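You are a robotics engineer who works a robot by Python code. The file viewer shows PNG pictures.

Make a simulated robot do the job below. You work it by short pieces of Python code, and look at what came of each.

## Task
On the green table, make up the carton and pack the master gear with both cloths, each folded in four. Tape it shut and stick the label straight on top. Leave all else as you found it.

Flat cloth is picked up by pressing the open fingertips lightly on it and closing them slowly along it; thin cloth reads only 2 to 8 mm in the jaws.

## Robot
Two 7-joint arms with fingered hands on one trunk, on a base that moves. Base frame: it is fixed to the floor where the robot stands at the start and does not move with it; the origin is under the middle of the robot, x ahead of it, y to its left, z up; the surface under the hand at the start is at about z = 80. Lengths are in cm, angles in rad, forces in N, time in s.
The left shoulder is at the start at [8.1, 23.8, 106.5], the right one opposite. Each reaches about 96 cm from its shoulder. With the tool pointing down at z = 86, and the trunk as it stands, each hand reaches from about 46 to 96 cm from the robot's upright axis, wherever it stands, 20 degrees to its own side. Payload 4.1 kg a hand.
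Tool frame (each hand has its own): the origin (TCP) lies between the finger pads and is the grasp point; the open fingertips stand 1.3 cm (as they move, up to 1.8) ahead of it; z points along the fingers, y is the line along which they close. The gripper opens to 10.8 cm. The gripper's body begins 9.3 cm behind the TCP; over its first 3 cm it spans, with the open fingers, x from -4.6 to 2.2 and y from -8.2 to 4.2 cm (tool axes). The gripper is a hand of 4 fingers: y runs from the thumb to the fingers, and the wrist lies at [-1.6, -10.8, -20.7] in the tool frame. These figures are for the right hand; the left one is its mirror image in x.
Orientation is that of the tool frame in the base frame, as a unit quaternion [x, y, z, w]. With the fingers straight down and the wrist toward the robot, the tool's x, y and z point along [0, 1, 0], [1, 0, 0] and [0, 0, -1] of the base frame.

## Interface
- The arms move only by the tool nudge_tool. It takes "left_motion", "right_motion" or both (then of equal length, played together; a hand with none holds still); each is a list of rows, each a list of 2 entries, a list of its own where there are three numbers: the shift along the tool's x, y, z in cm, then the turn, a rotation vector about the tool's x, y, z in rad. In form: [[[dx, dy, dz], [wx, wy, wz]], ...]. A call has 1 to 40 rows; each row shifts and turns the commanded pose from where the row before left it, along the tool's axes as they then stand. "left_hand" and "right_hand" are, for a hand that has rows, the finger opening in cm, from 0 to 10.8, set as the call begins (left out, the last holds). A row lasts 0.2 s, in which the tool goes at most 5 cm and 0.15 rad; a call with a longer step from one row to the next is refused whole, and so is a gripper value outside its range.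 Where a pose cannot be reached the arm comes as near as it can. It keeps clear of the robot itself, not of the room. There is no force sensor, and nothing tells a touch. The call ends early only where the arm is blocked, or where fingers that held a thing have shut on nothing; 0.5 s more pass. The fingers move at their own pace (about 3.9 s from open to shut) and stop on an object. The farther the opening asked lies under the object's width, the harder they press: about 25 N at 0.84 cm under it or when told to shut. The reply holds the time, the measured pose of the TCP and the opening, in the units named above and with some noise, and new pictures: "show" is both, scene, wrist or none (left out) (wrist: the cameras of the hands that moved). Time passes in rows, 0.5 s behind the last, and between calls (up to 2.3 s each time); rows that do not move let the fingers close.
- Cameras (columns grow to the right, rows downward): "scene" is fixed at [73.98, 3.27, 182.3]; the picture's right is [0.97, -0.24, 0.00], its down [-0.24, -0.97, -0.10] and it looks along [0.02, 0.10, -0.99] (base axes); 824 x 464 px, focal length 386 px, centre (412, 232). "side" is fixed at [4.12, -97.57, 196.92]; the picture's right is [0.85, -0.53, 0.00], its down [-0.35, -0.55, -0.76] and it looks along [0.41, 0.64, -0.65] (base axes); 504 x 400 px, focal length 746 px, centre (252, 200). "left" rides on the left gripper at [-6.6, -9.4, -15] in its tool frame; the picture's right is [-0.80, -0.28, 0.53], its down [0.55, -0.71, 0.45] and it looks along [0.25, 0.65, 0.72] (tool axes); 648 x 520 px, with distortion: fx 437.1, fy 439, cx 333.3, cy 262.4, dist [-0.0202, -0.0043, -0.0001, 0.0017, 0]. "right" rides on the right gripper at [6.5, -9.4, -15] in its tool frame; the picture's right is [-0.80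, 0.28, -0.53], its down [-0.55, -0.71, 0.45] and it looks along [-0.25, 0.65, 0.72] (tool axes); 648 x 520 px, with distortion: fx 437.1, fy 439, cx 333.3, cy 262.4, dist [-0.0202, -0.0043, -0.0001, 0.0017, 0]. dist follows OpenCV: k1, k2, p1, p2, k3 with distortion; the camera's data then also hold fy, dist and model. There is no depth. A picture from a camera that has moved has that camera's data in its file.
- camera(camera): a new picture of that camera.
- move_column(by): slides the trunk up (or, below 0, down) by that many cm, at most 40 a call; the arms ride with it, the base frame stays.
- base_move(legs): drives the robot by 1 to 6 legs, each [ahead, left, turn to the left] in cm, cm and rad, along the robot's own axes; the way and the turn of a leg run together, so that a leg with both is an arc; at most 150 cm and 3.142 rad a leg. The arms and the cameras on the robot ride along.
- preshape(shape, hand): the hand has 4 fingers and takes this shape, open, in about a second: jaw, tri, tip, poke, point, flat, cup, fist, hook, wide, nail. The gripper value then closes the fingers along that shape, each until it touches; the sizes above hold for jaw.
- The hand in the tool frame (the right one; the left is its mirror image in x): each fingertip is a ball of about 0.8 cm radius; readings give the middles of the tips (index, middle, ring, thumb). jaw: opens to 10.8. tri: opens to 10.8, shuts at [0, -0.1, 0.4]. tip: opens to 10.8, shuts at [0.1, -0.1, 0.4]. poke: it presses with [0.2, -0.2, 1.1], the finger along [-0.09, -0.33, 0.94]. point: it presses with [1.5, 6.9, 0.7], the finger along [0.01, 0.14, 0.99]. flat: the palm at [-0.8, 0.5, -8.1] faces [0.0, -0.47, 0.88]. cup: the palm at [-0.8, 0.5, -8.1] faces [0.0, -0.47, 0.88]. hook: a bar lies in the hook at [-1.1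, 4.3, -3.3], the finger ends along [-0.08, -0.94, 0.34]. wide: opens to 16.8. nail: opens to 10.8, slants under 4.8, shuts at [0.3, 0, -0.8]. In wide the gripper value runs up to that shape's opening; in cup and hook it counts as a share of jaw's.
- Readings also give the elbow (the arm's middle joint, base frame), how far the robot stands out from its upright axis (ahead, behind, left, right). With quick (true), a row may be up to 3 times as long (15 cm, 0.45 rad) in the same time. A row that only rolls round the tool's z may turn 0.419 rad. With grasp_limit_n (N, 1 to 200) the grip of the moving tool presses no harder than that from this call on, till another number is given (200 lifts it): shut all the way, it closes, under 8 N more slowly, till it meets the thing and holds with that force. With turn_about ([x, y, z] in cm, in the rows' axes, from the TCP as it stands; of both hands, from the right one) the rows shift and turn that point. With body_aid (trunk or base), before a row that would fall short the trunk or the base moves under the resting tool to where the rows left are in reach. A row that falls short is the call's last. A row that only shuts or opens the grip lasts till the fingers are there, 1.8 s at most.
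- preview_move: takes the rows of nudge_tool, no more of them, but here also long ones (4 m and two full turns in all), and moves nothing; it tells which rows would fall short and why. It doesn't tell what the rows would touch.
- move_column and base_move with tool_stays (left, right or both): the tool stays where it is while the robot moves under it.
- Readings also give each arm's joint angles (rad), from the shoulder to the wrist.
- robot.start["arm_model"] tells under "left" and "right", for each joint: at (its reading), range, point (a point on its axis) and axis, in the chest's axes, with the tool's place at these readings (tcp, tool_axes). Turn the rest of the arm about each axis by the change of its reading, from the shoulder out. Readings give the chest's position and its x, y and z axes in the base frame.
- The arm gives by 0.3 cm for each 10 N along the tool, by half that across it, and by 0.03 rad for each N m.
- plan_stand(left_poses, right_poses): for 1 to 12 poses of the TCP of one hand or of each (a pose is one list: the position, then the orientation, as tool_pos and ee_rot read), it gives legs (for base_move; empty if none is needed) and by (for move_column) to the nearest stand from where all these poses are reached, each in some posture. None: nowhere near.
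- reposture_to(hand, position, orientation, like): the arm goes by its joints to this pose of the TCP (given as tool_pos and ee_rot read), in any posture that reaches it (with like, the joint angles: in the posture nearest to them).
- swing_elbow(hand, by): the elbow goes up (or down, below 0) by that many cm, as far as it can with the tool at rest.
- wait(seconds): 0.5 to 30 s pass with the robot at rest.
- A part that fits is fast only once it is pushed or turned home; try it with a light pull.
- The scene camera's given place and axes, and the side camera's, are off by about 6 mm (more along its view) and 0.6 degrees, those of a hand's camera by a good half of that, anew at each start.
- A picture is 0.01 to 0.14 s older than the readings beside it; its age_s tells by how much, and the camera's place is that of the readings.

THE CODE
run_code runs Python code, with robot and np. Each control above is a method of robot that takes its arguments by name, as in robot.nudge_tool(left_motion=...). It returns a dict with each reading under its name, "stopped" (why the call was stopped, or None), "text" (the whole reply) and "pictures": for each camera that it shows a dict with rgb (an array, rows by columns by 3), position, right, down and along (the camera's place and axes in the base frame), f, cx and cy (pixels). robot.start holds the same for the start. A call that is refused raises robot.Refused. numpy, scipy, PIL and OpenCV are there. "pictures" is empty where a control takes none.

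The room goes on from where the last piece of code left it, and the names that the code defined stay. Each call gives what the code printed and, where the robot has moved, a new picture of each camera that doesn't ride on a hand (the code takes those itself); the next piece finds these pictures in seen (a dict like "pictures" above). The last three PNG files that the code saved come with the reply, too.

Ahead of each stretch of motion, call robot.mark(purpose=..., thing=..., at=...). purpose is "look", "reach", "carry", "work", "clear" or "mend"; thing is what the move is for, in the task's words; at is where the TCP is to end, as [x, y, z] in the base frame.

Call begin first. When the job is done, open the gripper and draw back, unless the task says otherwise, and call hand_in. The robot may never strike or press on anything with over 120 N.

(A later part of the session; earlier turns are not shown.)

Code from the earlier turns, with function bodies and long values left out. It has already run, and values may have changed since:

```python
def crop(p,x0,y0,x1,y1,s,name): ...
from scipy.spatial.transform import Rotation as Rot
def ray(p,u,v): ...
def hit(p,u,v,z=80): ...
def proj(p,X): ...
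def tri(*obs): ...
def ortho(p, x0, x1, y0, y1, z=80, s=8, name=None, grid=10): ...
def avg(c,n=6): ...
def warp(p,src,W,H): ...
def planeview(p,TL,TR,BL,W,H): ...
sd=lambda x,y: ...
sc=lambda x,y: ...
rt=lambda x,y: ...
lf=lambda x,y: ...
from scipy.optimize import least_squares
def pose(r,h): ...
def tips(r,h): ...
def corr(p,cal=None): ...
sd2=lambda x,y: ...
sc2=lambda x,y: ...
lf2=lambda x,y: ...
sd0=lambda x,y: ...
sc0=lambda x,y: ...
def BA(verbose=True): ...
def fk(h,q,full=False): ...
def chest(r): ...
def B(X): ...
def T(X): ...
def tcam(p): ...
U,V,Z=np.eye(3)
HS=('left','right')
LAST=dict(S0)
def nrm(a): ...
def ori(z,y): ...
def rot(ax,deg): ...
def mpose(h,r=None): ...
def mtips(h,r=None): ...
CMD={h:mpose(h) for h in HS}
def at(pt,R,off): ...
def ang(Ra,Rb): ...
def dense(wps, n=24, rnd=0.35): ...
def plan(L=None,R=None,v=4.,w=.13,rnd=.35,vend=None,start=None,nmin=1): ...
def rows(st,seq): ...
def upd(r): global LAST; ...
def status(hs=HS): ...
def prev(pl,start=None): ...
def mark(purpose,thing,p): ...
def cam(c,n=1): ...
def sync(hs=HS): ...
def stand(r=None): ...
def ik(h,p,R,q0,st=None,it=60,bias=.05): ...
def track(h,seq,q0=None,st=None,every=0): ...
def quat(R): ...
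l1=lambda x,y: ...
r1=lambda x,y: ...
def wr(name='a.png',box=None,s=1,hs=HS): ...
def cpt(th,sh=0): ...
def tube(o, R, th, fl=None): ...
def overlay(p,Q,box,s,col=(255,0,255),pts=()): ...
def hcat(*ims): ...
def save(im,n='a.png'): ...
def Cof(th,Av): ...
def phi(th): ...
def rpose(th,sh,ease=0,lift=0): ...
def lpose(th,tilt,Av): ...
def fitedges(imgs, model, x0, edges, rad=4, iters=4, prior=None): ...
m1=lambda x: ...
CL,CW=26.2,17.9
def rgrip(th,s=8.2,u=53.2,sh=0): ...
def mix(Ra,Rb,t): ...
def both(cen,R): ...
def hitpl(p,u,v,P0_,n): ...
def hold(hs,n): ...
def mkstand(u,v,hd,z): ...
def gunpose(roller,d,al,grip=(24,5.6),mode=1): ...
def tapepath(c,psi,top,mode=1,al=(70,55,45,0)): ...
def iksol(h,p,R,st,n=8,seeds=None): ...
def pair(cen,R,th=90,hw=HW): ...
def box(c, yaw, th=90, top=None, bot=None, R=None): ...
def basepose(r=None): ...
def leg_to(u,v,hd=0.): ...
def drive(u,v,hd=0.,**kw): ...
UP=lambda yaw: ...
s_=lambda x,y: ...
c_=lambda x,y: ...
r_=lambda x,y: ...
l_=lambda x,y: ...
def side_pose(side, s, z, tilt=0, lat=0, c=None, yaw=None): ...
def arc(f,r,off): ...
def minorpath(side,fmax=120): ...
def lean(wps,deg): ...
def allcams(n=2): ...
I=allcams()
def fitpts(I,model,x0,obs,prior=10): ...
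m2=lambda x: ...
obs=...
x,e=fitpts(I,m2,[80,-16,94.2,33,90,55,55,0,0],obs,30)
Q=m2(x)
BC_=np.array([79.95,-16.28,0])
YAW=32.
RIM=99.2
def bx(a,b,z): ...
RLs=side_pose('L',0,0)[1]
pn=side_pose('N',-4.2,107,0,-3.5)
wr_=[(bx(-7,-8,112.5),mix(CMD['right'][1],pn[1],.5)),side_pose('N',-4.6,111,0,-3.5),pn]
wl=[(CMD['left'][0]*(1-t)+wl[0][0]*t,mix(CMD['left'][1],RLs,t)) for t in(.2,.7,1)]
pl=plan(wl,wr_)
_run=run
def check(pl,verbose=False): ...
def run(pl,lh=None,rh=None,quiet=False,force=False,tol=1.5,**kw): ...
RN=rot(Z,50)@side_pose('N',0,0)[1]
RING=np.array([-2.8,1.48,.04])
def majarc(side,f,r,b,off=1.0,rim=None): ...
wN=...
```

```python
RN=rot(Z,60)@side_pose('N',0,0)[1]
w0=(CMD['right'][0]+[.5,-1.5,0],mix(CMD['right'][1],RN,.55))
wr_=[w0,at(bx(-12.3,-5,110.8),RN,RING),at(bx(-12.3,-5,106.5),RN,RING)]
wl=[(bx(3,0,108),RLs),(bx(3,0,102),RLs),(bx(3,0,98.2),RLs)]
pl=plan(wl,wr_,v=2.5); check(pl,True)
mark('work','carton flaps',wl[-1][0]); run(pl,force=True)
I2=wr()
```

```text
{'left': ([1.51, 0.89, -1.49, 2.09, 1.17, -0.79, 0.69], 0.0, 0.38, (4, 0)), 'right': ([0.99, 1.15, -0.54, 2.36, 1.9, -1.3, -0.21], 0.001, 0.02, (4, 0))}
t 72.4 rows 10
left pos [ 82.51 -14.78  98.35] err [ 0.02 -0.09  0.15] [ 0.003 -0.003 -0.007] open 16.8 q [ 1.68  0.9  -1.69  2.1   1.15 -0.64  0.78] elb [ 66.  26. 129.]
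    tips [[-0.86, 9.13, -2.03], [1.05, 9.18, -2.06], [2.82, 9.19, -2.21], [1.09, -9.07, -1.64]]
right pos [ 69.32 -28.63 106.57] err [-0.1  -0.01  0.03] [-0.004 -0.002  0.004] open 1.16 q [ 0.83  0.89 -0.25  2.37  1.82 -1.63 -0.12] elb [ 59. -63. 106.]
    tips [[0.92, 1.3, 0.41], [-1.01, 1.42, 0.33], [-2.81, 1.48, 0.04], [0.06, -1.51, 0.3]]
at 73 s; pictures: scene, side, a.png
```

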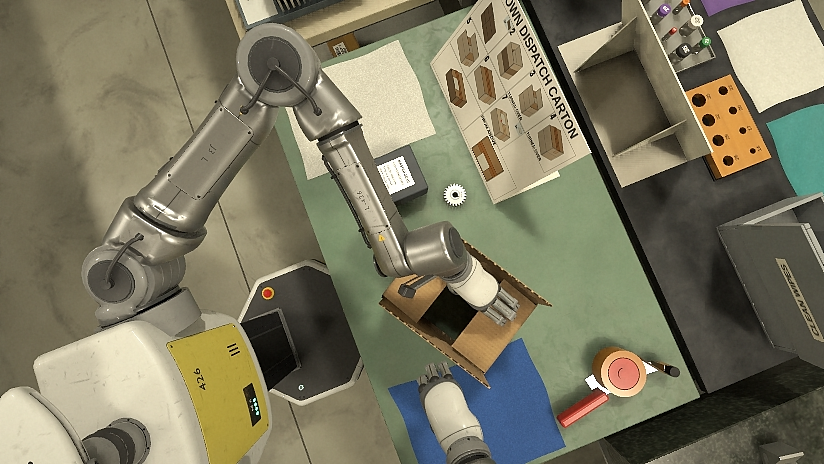

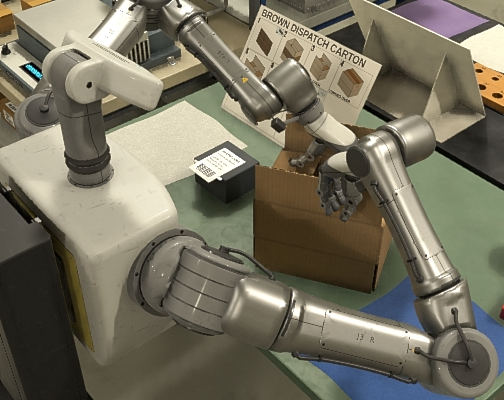

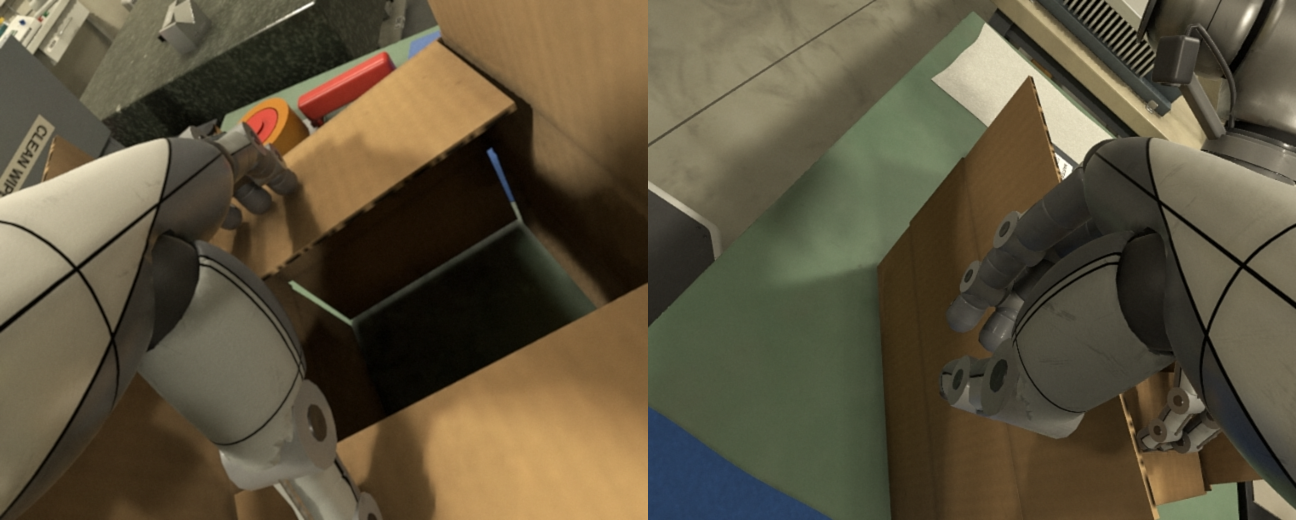

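```python
wN=[at(bx(-11,-5,106),RN,RING)]+[at(majarc('N',f,6,-5,1.0+.45*f/90),RN,RING) for f in(5,30,55,75,88)]
wl=[(bx(3,0,97.5),RLs)]*6
pl=plan(wl,wN,v=2)
mark('work','carton flaps',wN[-1][0]); run(pl)
I2=wr()
```

```text
t 74.5 rows 8
left pos [ 82.54 -14.66  97.67] err [0.04 0.03 0.17] [ 0.001 -0.006 -0.002] open 16.66 q [ 1.66  0.89 -1.69  2.1   1.13 -0.64  0.79] elb [ 66.  26. 128.]
    tips [[-0.79, 9.23, -1.97], [0.92, 9.12, -1.81], [2.82, 9.19, -2.21], [0.98, -8.96, -1.61]]
right pos [ 77.13 -23.69 101.15] err [-0.18 -0.    0.26] [ 0.004 -0.008  0.004] open 1.15 q [ 0.87  0.72 -0.44  2.14  1.59 -1.6  -0.27] elb [ 62. -58. 103.]
    tips [[0.92, 1.3, 0.41], [-1.01, 1.42, 0.33], [-2.64, 1.52, 0.13], [0.06, -1.51, 0.3]]
at 75 s; pictures: scene, side, a.png
```

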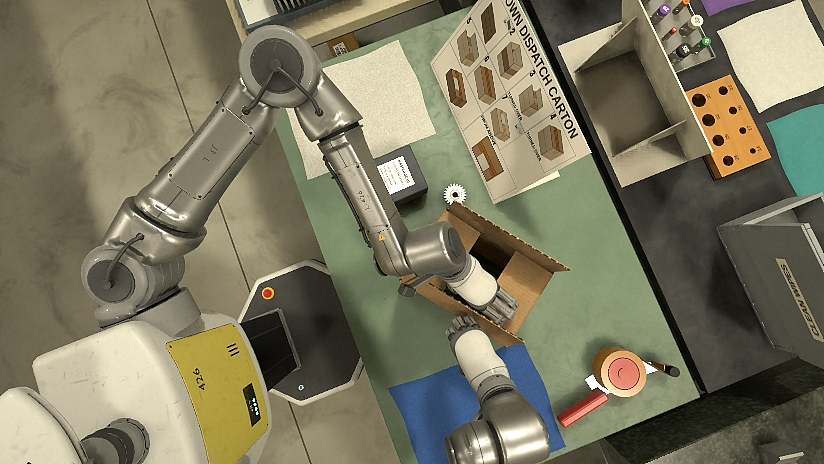

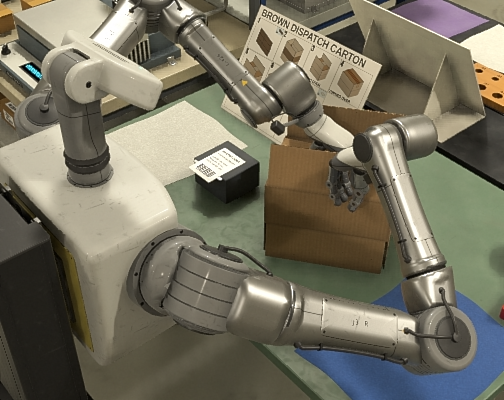

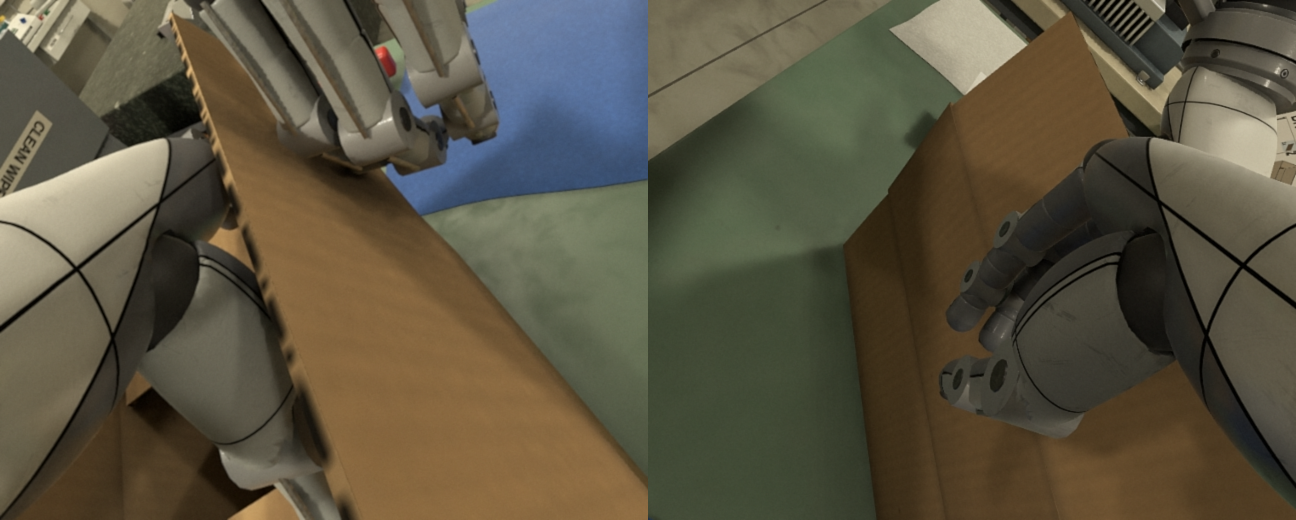

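```python
I=allcams()
def view2(I,Q,b1=(230,70,450,300),b2=(370,180,600,400),s=3,n='a.png'): save(hcat(overlay(I['side'],Q,b1,s),overlay(I['scene'],Q,b2,s)),n)
view2(I,{},s=3.2)
```

```text
at 75 s; pictures: a.png
```

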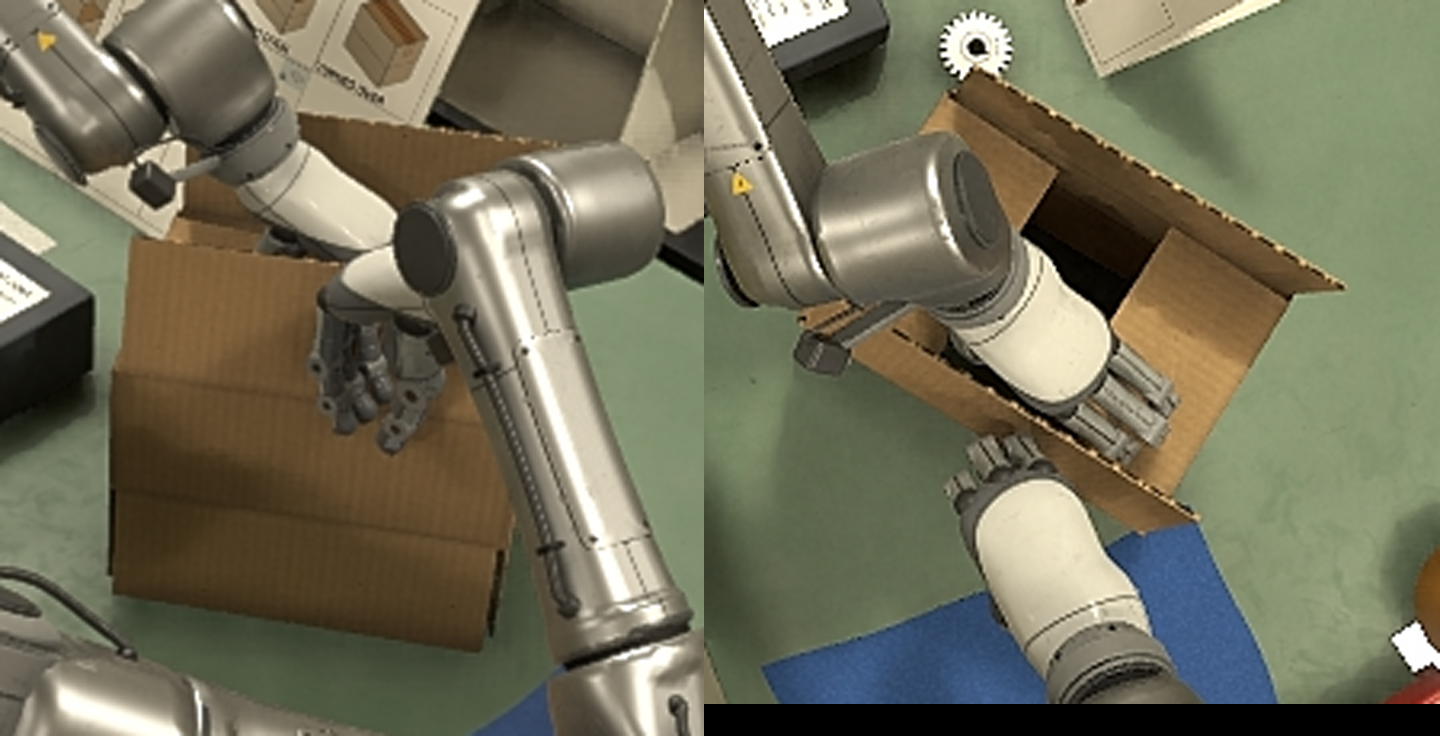

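```python
def S_(q,i,x,y,b=(230,70),s=3.2): return ('side',q,i,b[0]+x/s-.5,b[1]+y/s-.5)
def C_(q,i,x,y,b=(370,180),s=3.2,x0=704): return ('scene',q,i,b[0]+(x-x0)/s-.5,b[1]+y/s-.5)
m3=lambda x:box([x[0],x[1],x[2]],x[3],x[4],top=dict(L=x[5],R=x[6],N=x[7],F=x[8]),bot=dict(N=x[11]),R=Rot.from_rotvec(np.radians(rot(Z,x[3])@[x[9],x[10],0])).as_matrix())
obs=[S_('tN',3,131,237),S_('N',3,113,369),S_('N',0,109,489),S_('bN',3,113,592),S_('bN',2,482,652),S_('N',1,503,549),S_('bL',3,108,575),S_('bR',3,493,637),
C_('tN',3,798,319),C_('tN',2,1201,520),C_('tF',3,974,68),C_('tF',2,1346,290),C_('F',2,1293,297),C_('F',3,950,94),C_('tR',2,1170,229),C_('tL',2,1058,173),C_('N',2,1147,534),
('left','tN',2,172,14),('right','tN',3,426,14),('right','N',3,302,105),('right','N',0,241,191),('right','bN',3,196,246)]
x,e=fitpts(I,m3,[86,-11,94.2,35,90,90,90,10,0,0,0,0],obs,30); print(x.round(2),e); XB=x
view2(I,m3(x))
print([(t-x[:3]).round(1)@rot(Z,x[3]) for t in list(mtips('left'))+list(mtips('right'))])
```

```text
[ 8.5250e+01 -1.2960e+01  9.4060e+01  3.7830e+01  8.7580e+01  9.2780e+01
  1.0018e+02  1.7250e+01 -3.7700e+00  3.4000e-01 -9.0000e-02 -6.6700e+00] 8.8
[array([-4.94839673, -8.81835414,  5.6       ]), array([-3.229308  , -8.88715758,  5.4       ]), array([-1.35225164, -9.0786241 ,  5.9       ]), array([-1.28771301,  9.10284545,  5.2       ]), array([-13.01402296,  -1.92229196,   6.7       ]), array([-11.39066748,  -2.92962358,   6.8       ]), array([-9.92527962, -3.81429212,  7.        ]), array([-13.88013641,  -4.66817024,   6.8       ])]
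at 75 s; pictures: a.png
```

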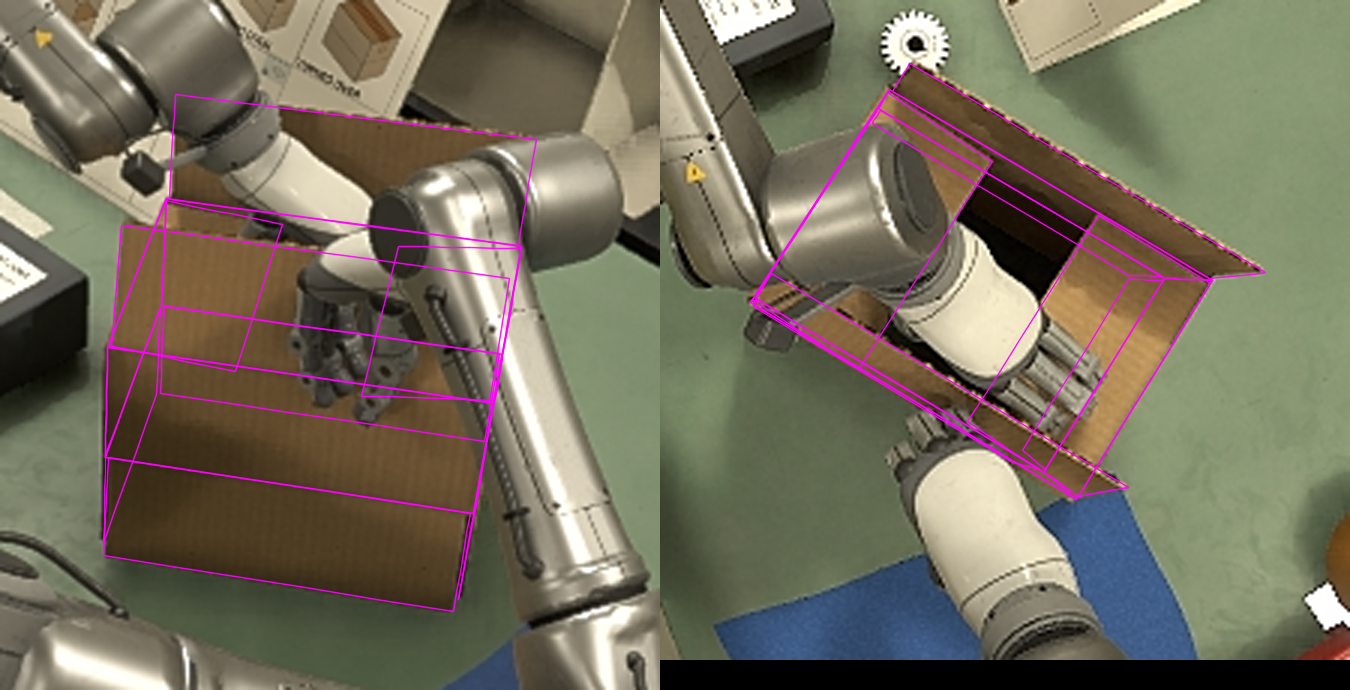

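```python
BC_=np.array([85.25,-12.96,0]); YAW=37.5
RN2=rot(Z,85)@side_pose('N',0,0)[1]; GRV=np.array([-1.9,1.45,.2])
wr_=[(CMD['right'][0]+rot(Z,YAW)@[-2.5,-1,2.5],mix(CMD['right'][1],RN2,.2)),at(bx(-12,-7.5,109),mix(CMD['right'][1],RN2,.7),GRV),at(bx(-8.6,-9,110.6),RN2,GRV)]
mark('mend','carton flaps',wr_[-1][0]); run(plan(None,wr_,v=2.5))
I=allcams(); view2(I,{},s=3.2); save(hcat(I['left']['rgb'],I['right']['rgb']),'b.png')
```

```text
t 76.6 rows 8
right pos [ 83.   -27.47 110.92] err [-0.08  0.11  0.12] [0.003 0.005 0.001] open 1.18 q [ 1.27  0.82 -0.6   1.64  2.09 -1.78 -0.9 ] elb [ 66. -56. 118.]
    tips [[0.92, 1.3, 0.41], [-1.01, 1.42, 0.33], [-2.83, 1.54, 0.01], [0.06, -1.51, 0.3]]
at 77 s; pictures: scene, side, a.png, b.png
```

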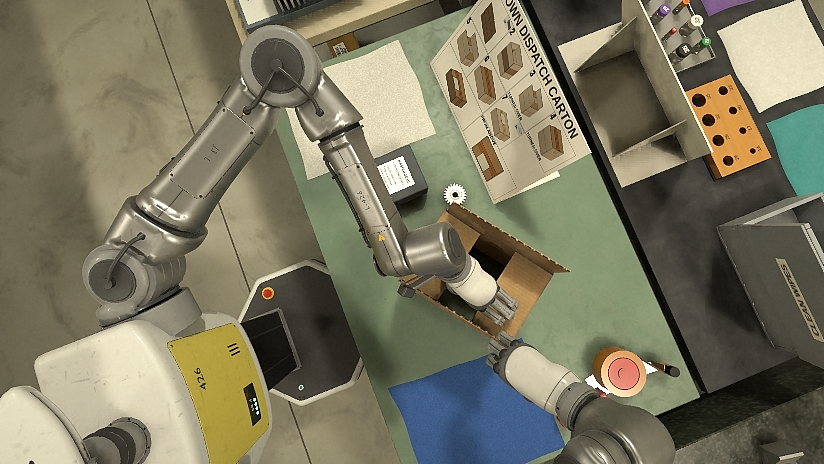

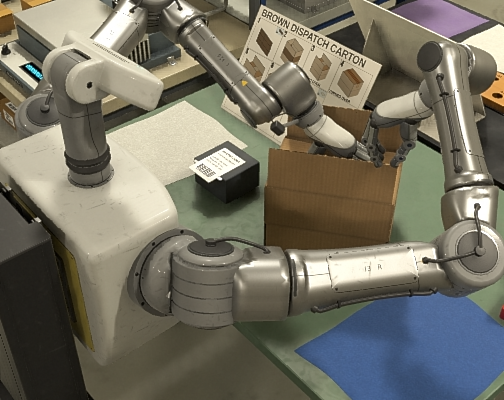

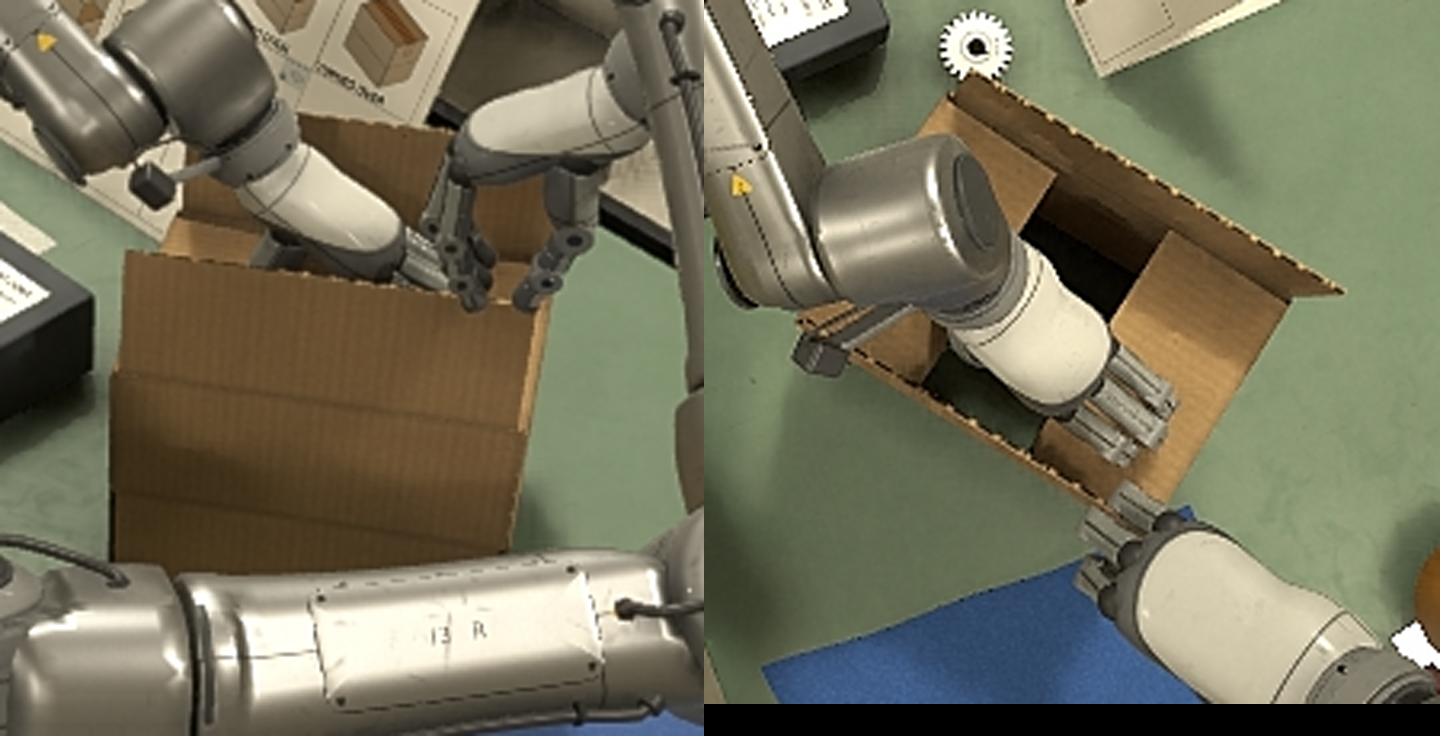

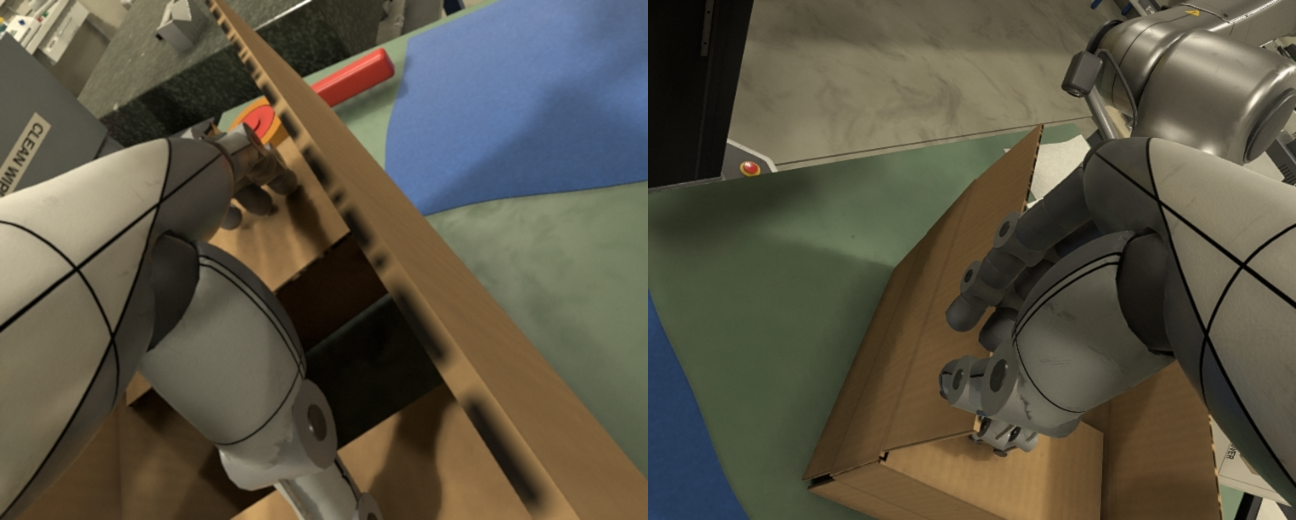

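```python
def loc(X): return ((np.asarray(X)-[BC_[0],BC_[1],0])@rot(Z,YAW)).round(2)
a=tri((I['right'],394,124),(I['side'],*S_(0,0,127,251)[3:]),(I['scene'],*C_(0,0,795,320)[3:])); print(a,loc(a[0]))
for z in(108.0,108.3):
    print(z,loc(hit(I['right'],394,124,z)),loc(hit(I['right'],327,431,z)),[loc(hit(I['left'],*uv,z)) for uv in[(222,22),(400,297),(540,505)]])
print('root',loc(hit(I['right'],236,455,99.3)),loc(hit(I['right'],326,181,99.3)),loc(hit(I['right'],455,430,99.2)))
print([loc(t) for t in mtips('right')],[loc(t) for t in mtips('left')])
```

```text
(array([ 70.54,  -7.62, 108.26]), [0.17, 0.33, 0.45]) [ -8.42  13.19 108.26]
108.0 [ -8.17  13.47 108.  ] [ -8.23 -12.23 108.  ] [array([ -8.17,  -5.34, 108.  ]), array([ -8.19,   7.28, 108.  ]), array([ -8.23,   9.9 , 108.  ])]
108.3 [ -8.34  12.93 108.3 ] [ -8.4  -12.34 108.3 ] [array([ -8.22,  -4.31, 108.3 ]), array([ -8.23,   7.49, 108.3 ]), array([ -8.27,   9.93, 108.3 ])]
root [ -9.2  -12.54  99.3 ] [-9.37 12.95 99.3 ] [ 8.43 -4.51 99.2 ]
[array([-11.43,  -8.77, 110.52]), array([ -9.49,  -8.81, 110.59]), array([ -7.67,  -8.85, 110.91]), array([-10.81, -11.64, 110.61])] [array([-5.07, -8.82, 99.66]), array([-3.36, -8.89, 99.51]), array([-1.48, -9.15, 99.92]), array([-1.38,  9.15, 99.37])]
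at 77 s; pictures: none, as the robot has not moved
```

```python
HA,HZ=-9.05,99.25
RING=np.array([-2.83,1.54,.01])
def edge(f,pre):
    t=np.radians(f); return at(bx(HA+(8.9-pre)*np.sin(t)-.2,-9,HZ+(8.9-pre)*np.cos(t)+.77),RN2,RING)
mark('work','carton flaps',edge(5,.3)[0]); run(plan(None,[edge(5,.3)],v=1.5,vend=.2))
RLs=side_pose('L',0,0)[1]
run(plan([(bx(3,0,97.55),RLs)],None,v=2))
run(plan(None,[edge(15,.3),edge(27,.25),edge(40,.15)],v=1.2))
I=allcams(1); save(hcat(I['left']['rgb'],I['right']['rgb']),'b.png')
```

```text
t 77.9 rows 4
right pos [ 82.28 -27.94 109.  ] err [-0.14  0.15  0.4 ] [ 0.009 -0.002  0.003] open 1.18 q [ 1.22  0.83 -0.6   1.69  2.07 -1.76 -0.91] elb [ 66. -57. 116.]
    tips [[0.92, 1.3, 0.41], [-1.01, 1.42, 0.33], [-2.83, 1.47, 0.02], [0.06, -1.51, 0.3]]
t 79.4 rows 5
left pos [ 87.62 -11.22  97.79] err [-0.01 -0.09  0.24] [ 0.002 -0.008 -0.002] open 16.78 q [ 1.67  0.92 -1.72  1.99  1.22 -0.61  0.72] elb [ 66.  27. 129.]
    tips [[-0.79, 9.23, -1.97], [1.01, 9.16, -1.93], [2.82, 9.19, -2.21], [1.11, -9.05, -1.72]]
t 81.3 rows 7
right pos [ 86.22 -25.   107.24] err [-0.07  0.13  0.51] [ 0.011 -0.006  0.001] open 1.16 q [ 1.26  0.72 -0.64  1.52  1.99 -1.76 -0.98] elb [ 68. -53. 116.]
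    tips [[0.92, 1.3, 0.41], [-1.01, 1.42, 0.33], [-2.8, 1.42, 0.1], [0.06, -1.51, 0.3]]
at 81 s; pictures: scene, side, b.png
```

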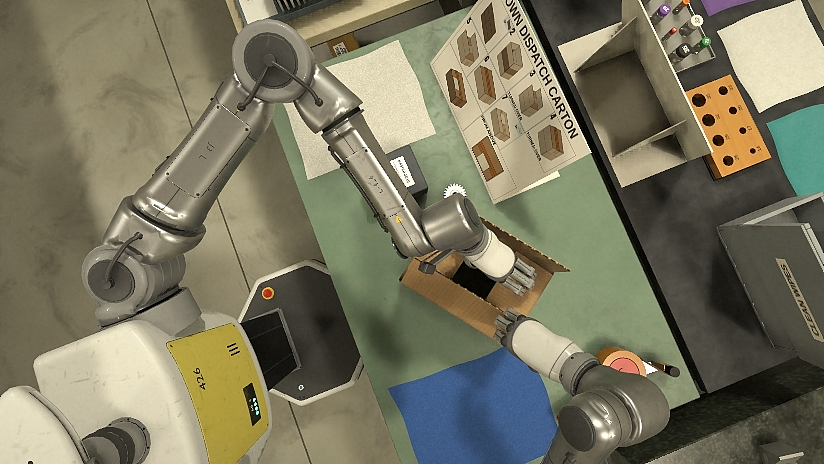

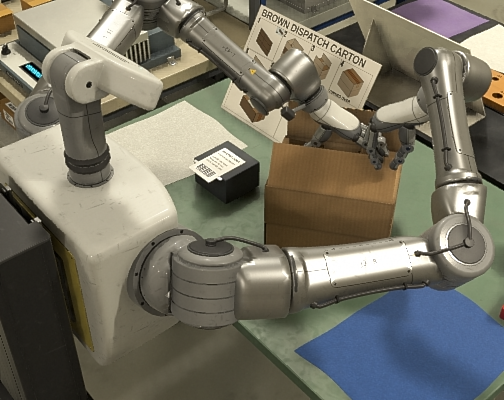

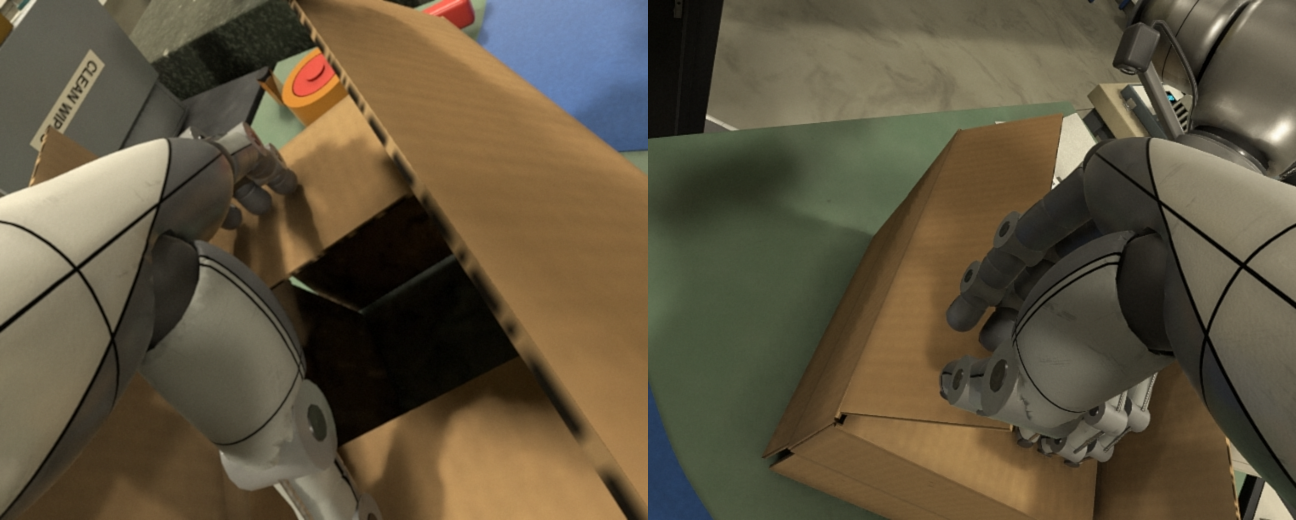

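```python
wN=[edge(52,.15),at(bx(-2.4,-9,103.2),RN2,RING),at(bx(-2.4,-9,100.6),RN2,RING)]
mark('work','carton flaps',wN[-1][0]); run(plan(None,wN,v=1.5)); status(['left'])
I=allcams(1); save(hcat(I['left']['rgb'],I['right']['rgb']),'b.png')
```

```text
t 83.2 rows 7
right pos [ 87.15 -24.16 101.  ] err [-0.11  0.22  0.39] [ 0.007 -0.003  0.003] open 1.24 q [ 1.19  0.68 -0.68  1.5   1.9  -1.71 -1.05] elb [ 68. -53. 112.]
    tips [[0.92, 1.3, 0.41], [-0.96, 1.23, 0.42], [-2.85, 1.61, 0.07], [0.06, -1.51, 0.3]]
left pos [ 87.65 -11.14  97.8 ] err [ 0.02 -0.01  0.25] [ 0.002 -0.008 -0.007] open 16.78 q [ 1.67  0.92 -1.72  1.99  1.22 -0.61  0.72] elb [ 66.  27. 129.]
    tips [[-0.79, 9.23, -1.97], [0.99, 9.28, -1.93], [2.82, 9.19, -2.21], [1.11, -9.05, -1.72]]
at 83 s; pictures: scene, side, b.png
```

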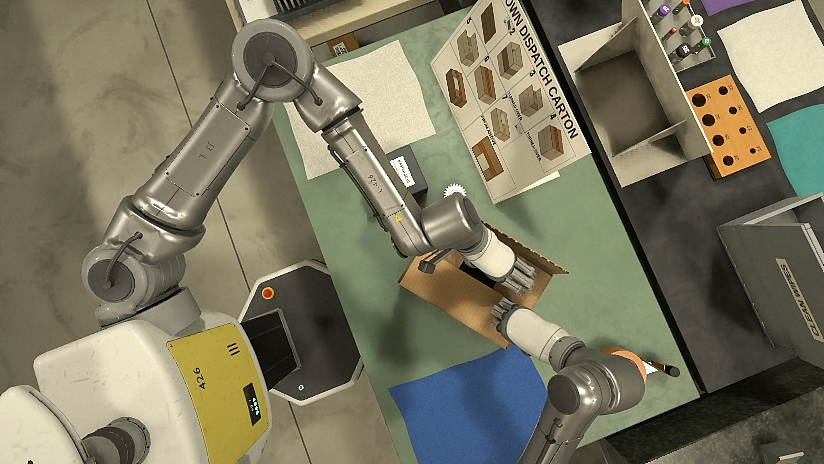

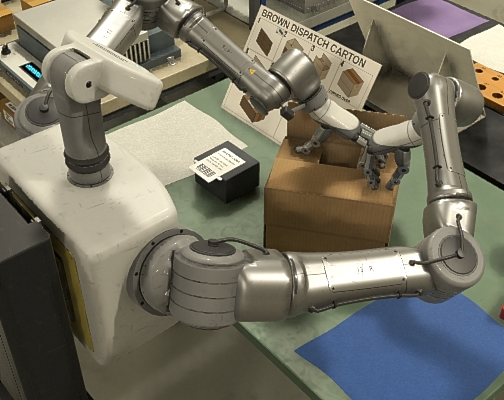

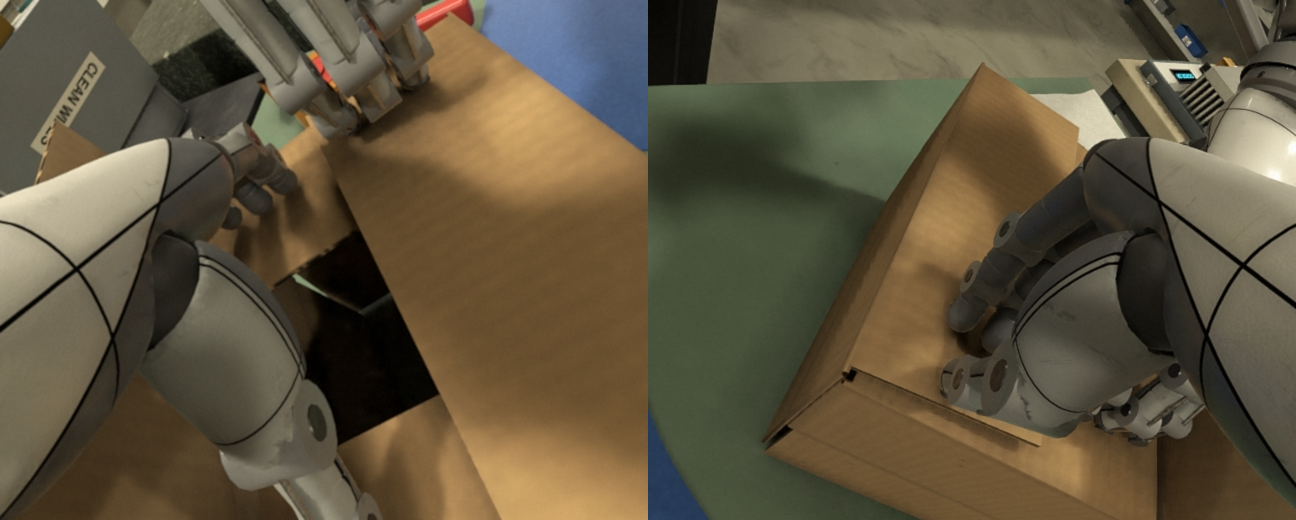

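```python
RLx=side_pose('N',0,0)[1]   # y toward F, wrist toward me
FM=np.array([.96,2.35,.38])
wl=[(bx(3,0,104),RLs),(bx(3,2,111),mix(RLs,RLx,.25)),(bx(4.5,6,112),mix(RLs,RLx,.75)),at(bx(9.4,8.5,110.8),RLx,FM)]
pl=plan(wl[:2],None); mark('reach','carton flaps',wl[-1][0]); run(pl,quiet=True)
upd(robot.preshape(shape='jaw',hand='left'))
run(plan(wl[2:],None),lh=3)
I=allcams(2); view2(I,{},s=3.2); save(hcat(I['left']['rgb'],I['right']['rgb']),'b.png')
```

```text
t 89.3 rows 11
left pos [ 86.17  -2.73 111.16] err [-0.08 -0.04 -0.02] [ 0.002 -0.004 -0.001] open 3.71 q [ 2.04  0.9  -1.75  2.09  1.43 -1.53  2.2 ] elb [ 63.  23. 141.]
    tips [[-0.84, 2.3, 0.46], [1.02, 2.3, 0.35], [2.79, 2.26, -0.03], [0.23, -2.93, 0.27]]
at 89 s; pictures: scene, side, a.png, b.png
```

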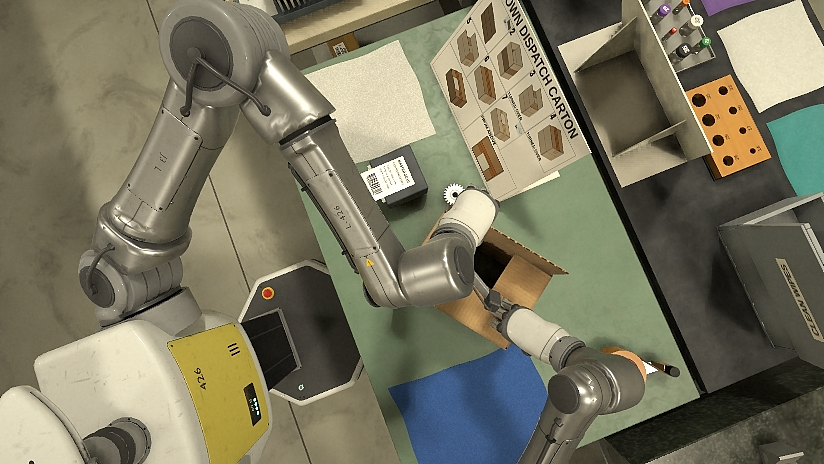

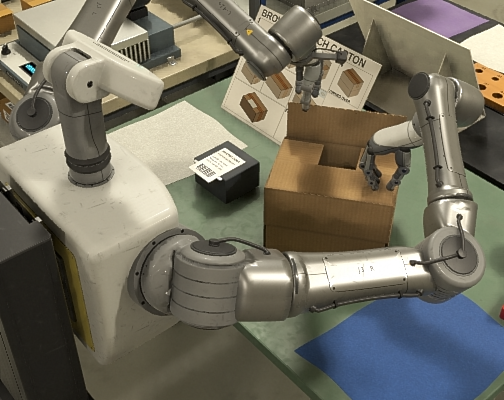

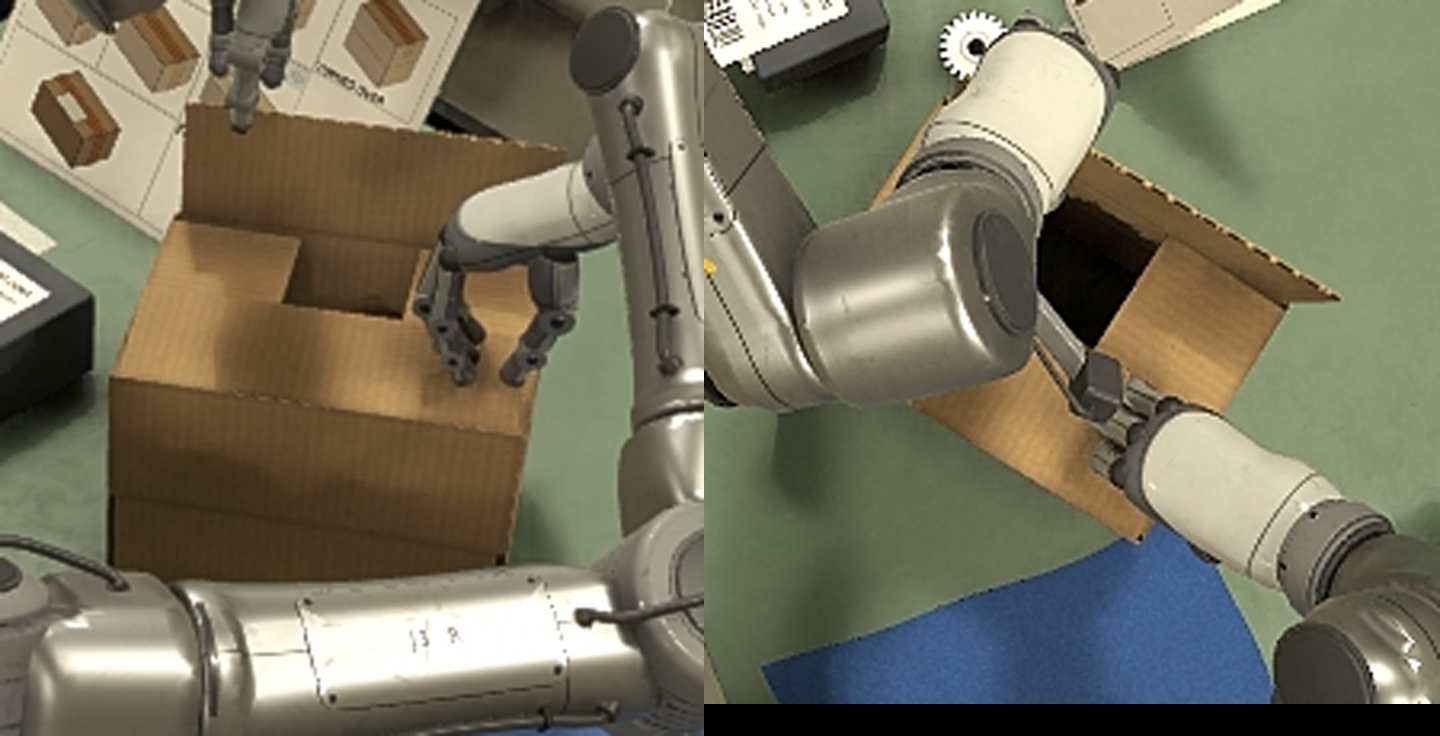

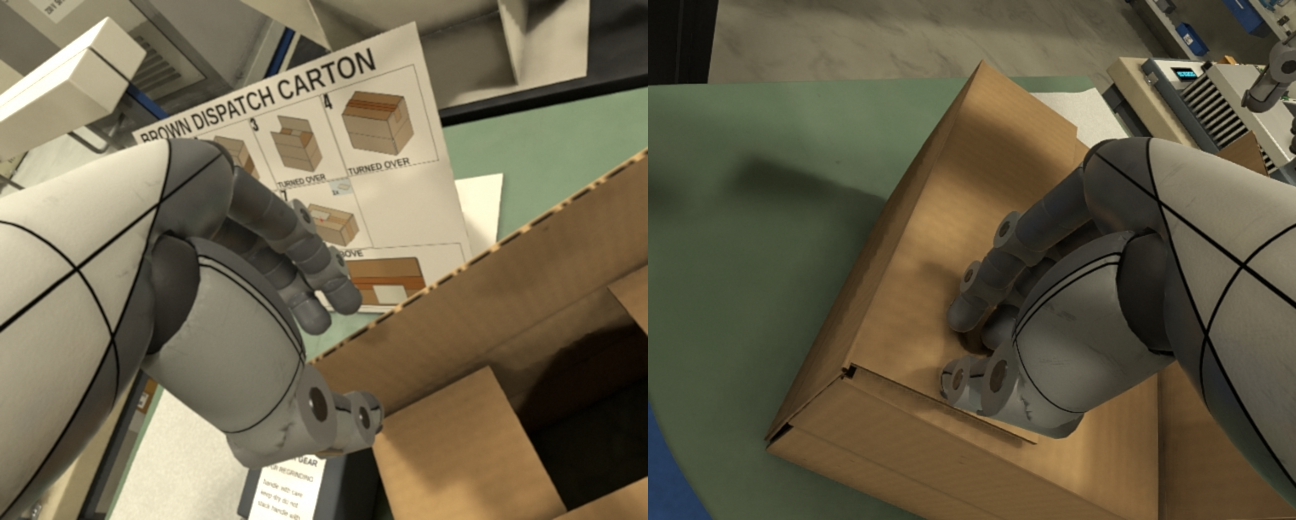

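```python
obs=[S_('tF',3,187,104),S_('N',3,111,377),S_('N',2,526,435),S_('tL',2,302,239),S_('L',2,172,222),S_('N',0,109,493),
C_('tF',2,1341,299),C_('F',2,1291,305),C_('tR',2,1168,239),C_('N',2,1140,541),('left','tL',2,490,366),('left','tR',2,608,288),('right','tN',2,388,444),('right','N',2,199,366),('right','N',3,335,60),('right','tN',3,430,125)]
m2=lambda x:box([x[0],x[1],x[2]],x[3],x[4],top=dict(L=x[5],R=x[6],N=x[7],F=x[8]))
x,e=fitpts(I,m2,[85,-13,94.1,37,90,90,90,85,0],obs,30); print(x.round(2),e,loc(x[:3])); XB=x
for z in(108.0,108.2): print([loc(hit(I['left'],*uv,z)) for uv in[(312,359),(430,290),(640,153)]])
print(loc(m2(x)['tF']))
save(overlay(I['left'],m2(x),(280,100,648,520),2))
```

```text
[ 84.65 -13.34  94.08  37.46  87.33  89.65  93.24  85.32  -4.58] 2.7 [-7.100e-01  7.000e-02  9.408e+01]
[array([  9.07,  10.63, 108.  ]), array([  8.84,   3.46, 108.  ]), array([  9.08,  -7.2 , 108.  ])]
[array([  8.94,  10.53, 108.2 ]), array([  8.71,   3.43, 108.2 ]), array([  8.95,  -7.1 , 108.2 ])]
[[  8.24  12.49  99.18]
 [  8.23 -13.21  99.18]
 [  8.94 -13.21 108.05]
 [  8.95  12.49 108.05]]
at 89 s; pictures: a.png
```

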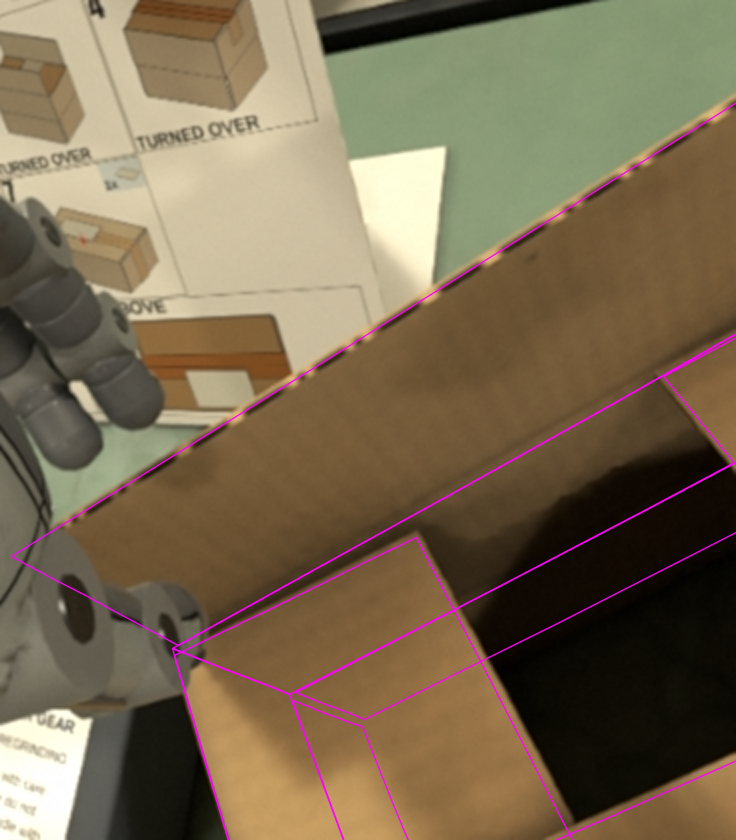

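```python
BC_=np.array([84.65,-13.34,0]); YAW=37.46
FM=np.array([1.0,2.3,.38])
def edgeF(f,pre,b=8.3):
    t=np.radians(f); return at(bx(8.95-(8.9-pre)*np.sin(t)+.27,b,99.2+(8.9-pre)*np.cos(t)+.76),RLx,FM)
mark('work','carton flaps',edgeF(0,0)[0])
run(plan([edgeF(-4.6,.28)],None,v=1.5,vend=.2))
wl=[edgeF(6,.3),edgeF(17,.3),edgeF(28,.25),edgeF(40,.2),edgeF(52,.2),at(bx(2.2,8.3,103.1),RLx,FM),at(bx(2.3,8.3,99.95),RLx,FM)]
run(plan(wl,None,v=1.4)); status(['right'])
I=allcams(2); view2(I,{},s=3.2); save(hcat(I['left']['rgb'],I['right']['rgb']),'b.png')
```

```text
t 90.7 rows 4
left pos [ 86.09  -2.99 109.45] err [-0.16 -0.07  0.52] [ 0.003 -0.011 -0.001] open 2.83 q [ 2.02  0.88 -1.78  2.1   1.4  -1.51  2.24] elb [ 63.  22. 140.]
    tips [[-0.77, 1.94, 0.37], [1.02, 2.3, 0.35], [2.79, 2.26, -0.03], [0.11, -2.31, 0.4]]
t 93.6 rows 12
left pos [ 80.09  -7.66 100.71] err [-0.12 -0.11  0.38] [ 0.002 -0.004 -0.001] open 2.94 q [ 1.93  0.73 -1.81  2.24  1.31 -1.53  2.55] elb [ 67.  18. 136.]
    tips [[-0.83, 2.35, 0.49], [0.86, 2.53, 0.47], [2.79, 2.26, -0.03], [0.11, -2.31, 0.4]]
right pos [ 87.15 -24.28 100.73] err [-0.12  0.1   0.12] [0.003 0.003 0.001] open 1.24 q [ 1.19  0.67 -0.69  1.5   1.9  -1.71 -1.05] elb [ 68. -53. 112.]
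    tips [[0.92, 1.3, 0.41], [-1.13, 1.48, 0.4], [-2.82, 1.49, -0.02], [-0.04, -1.52, 0.28]]
at 94 s; pictures: scene, side, a.png, b.png
```

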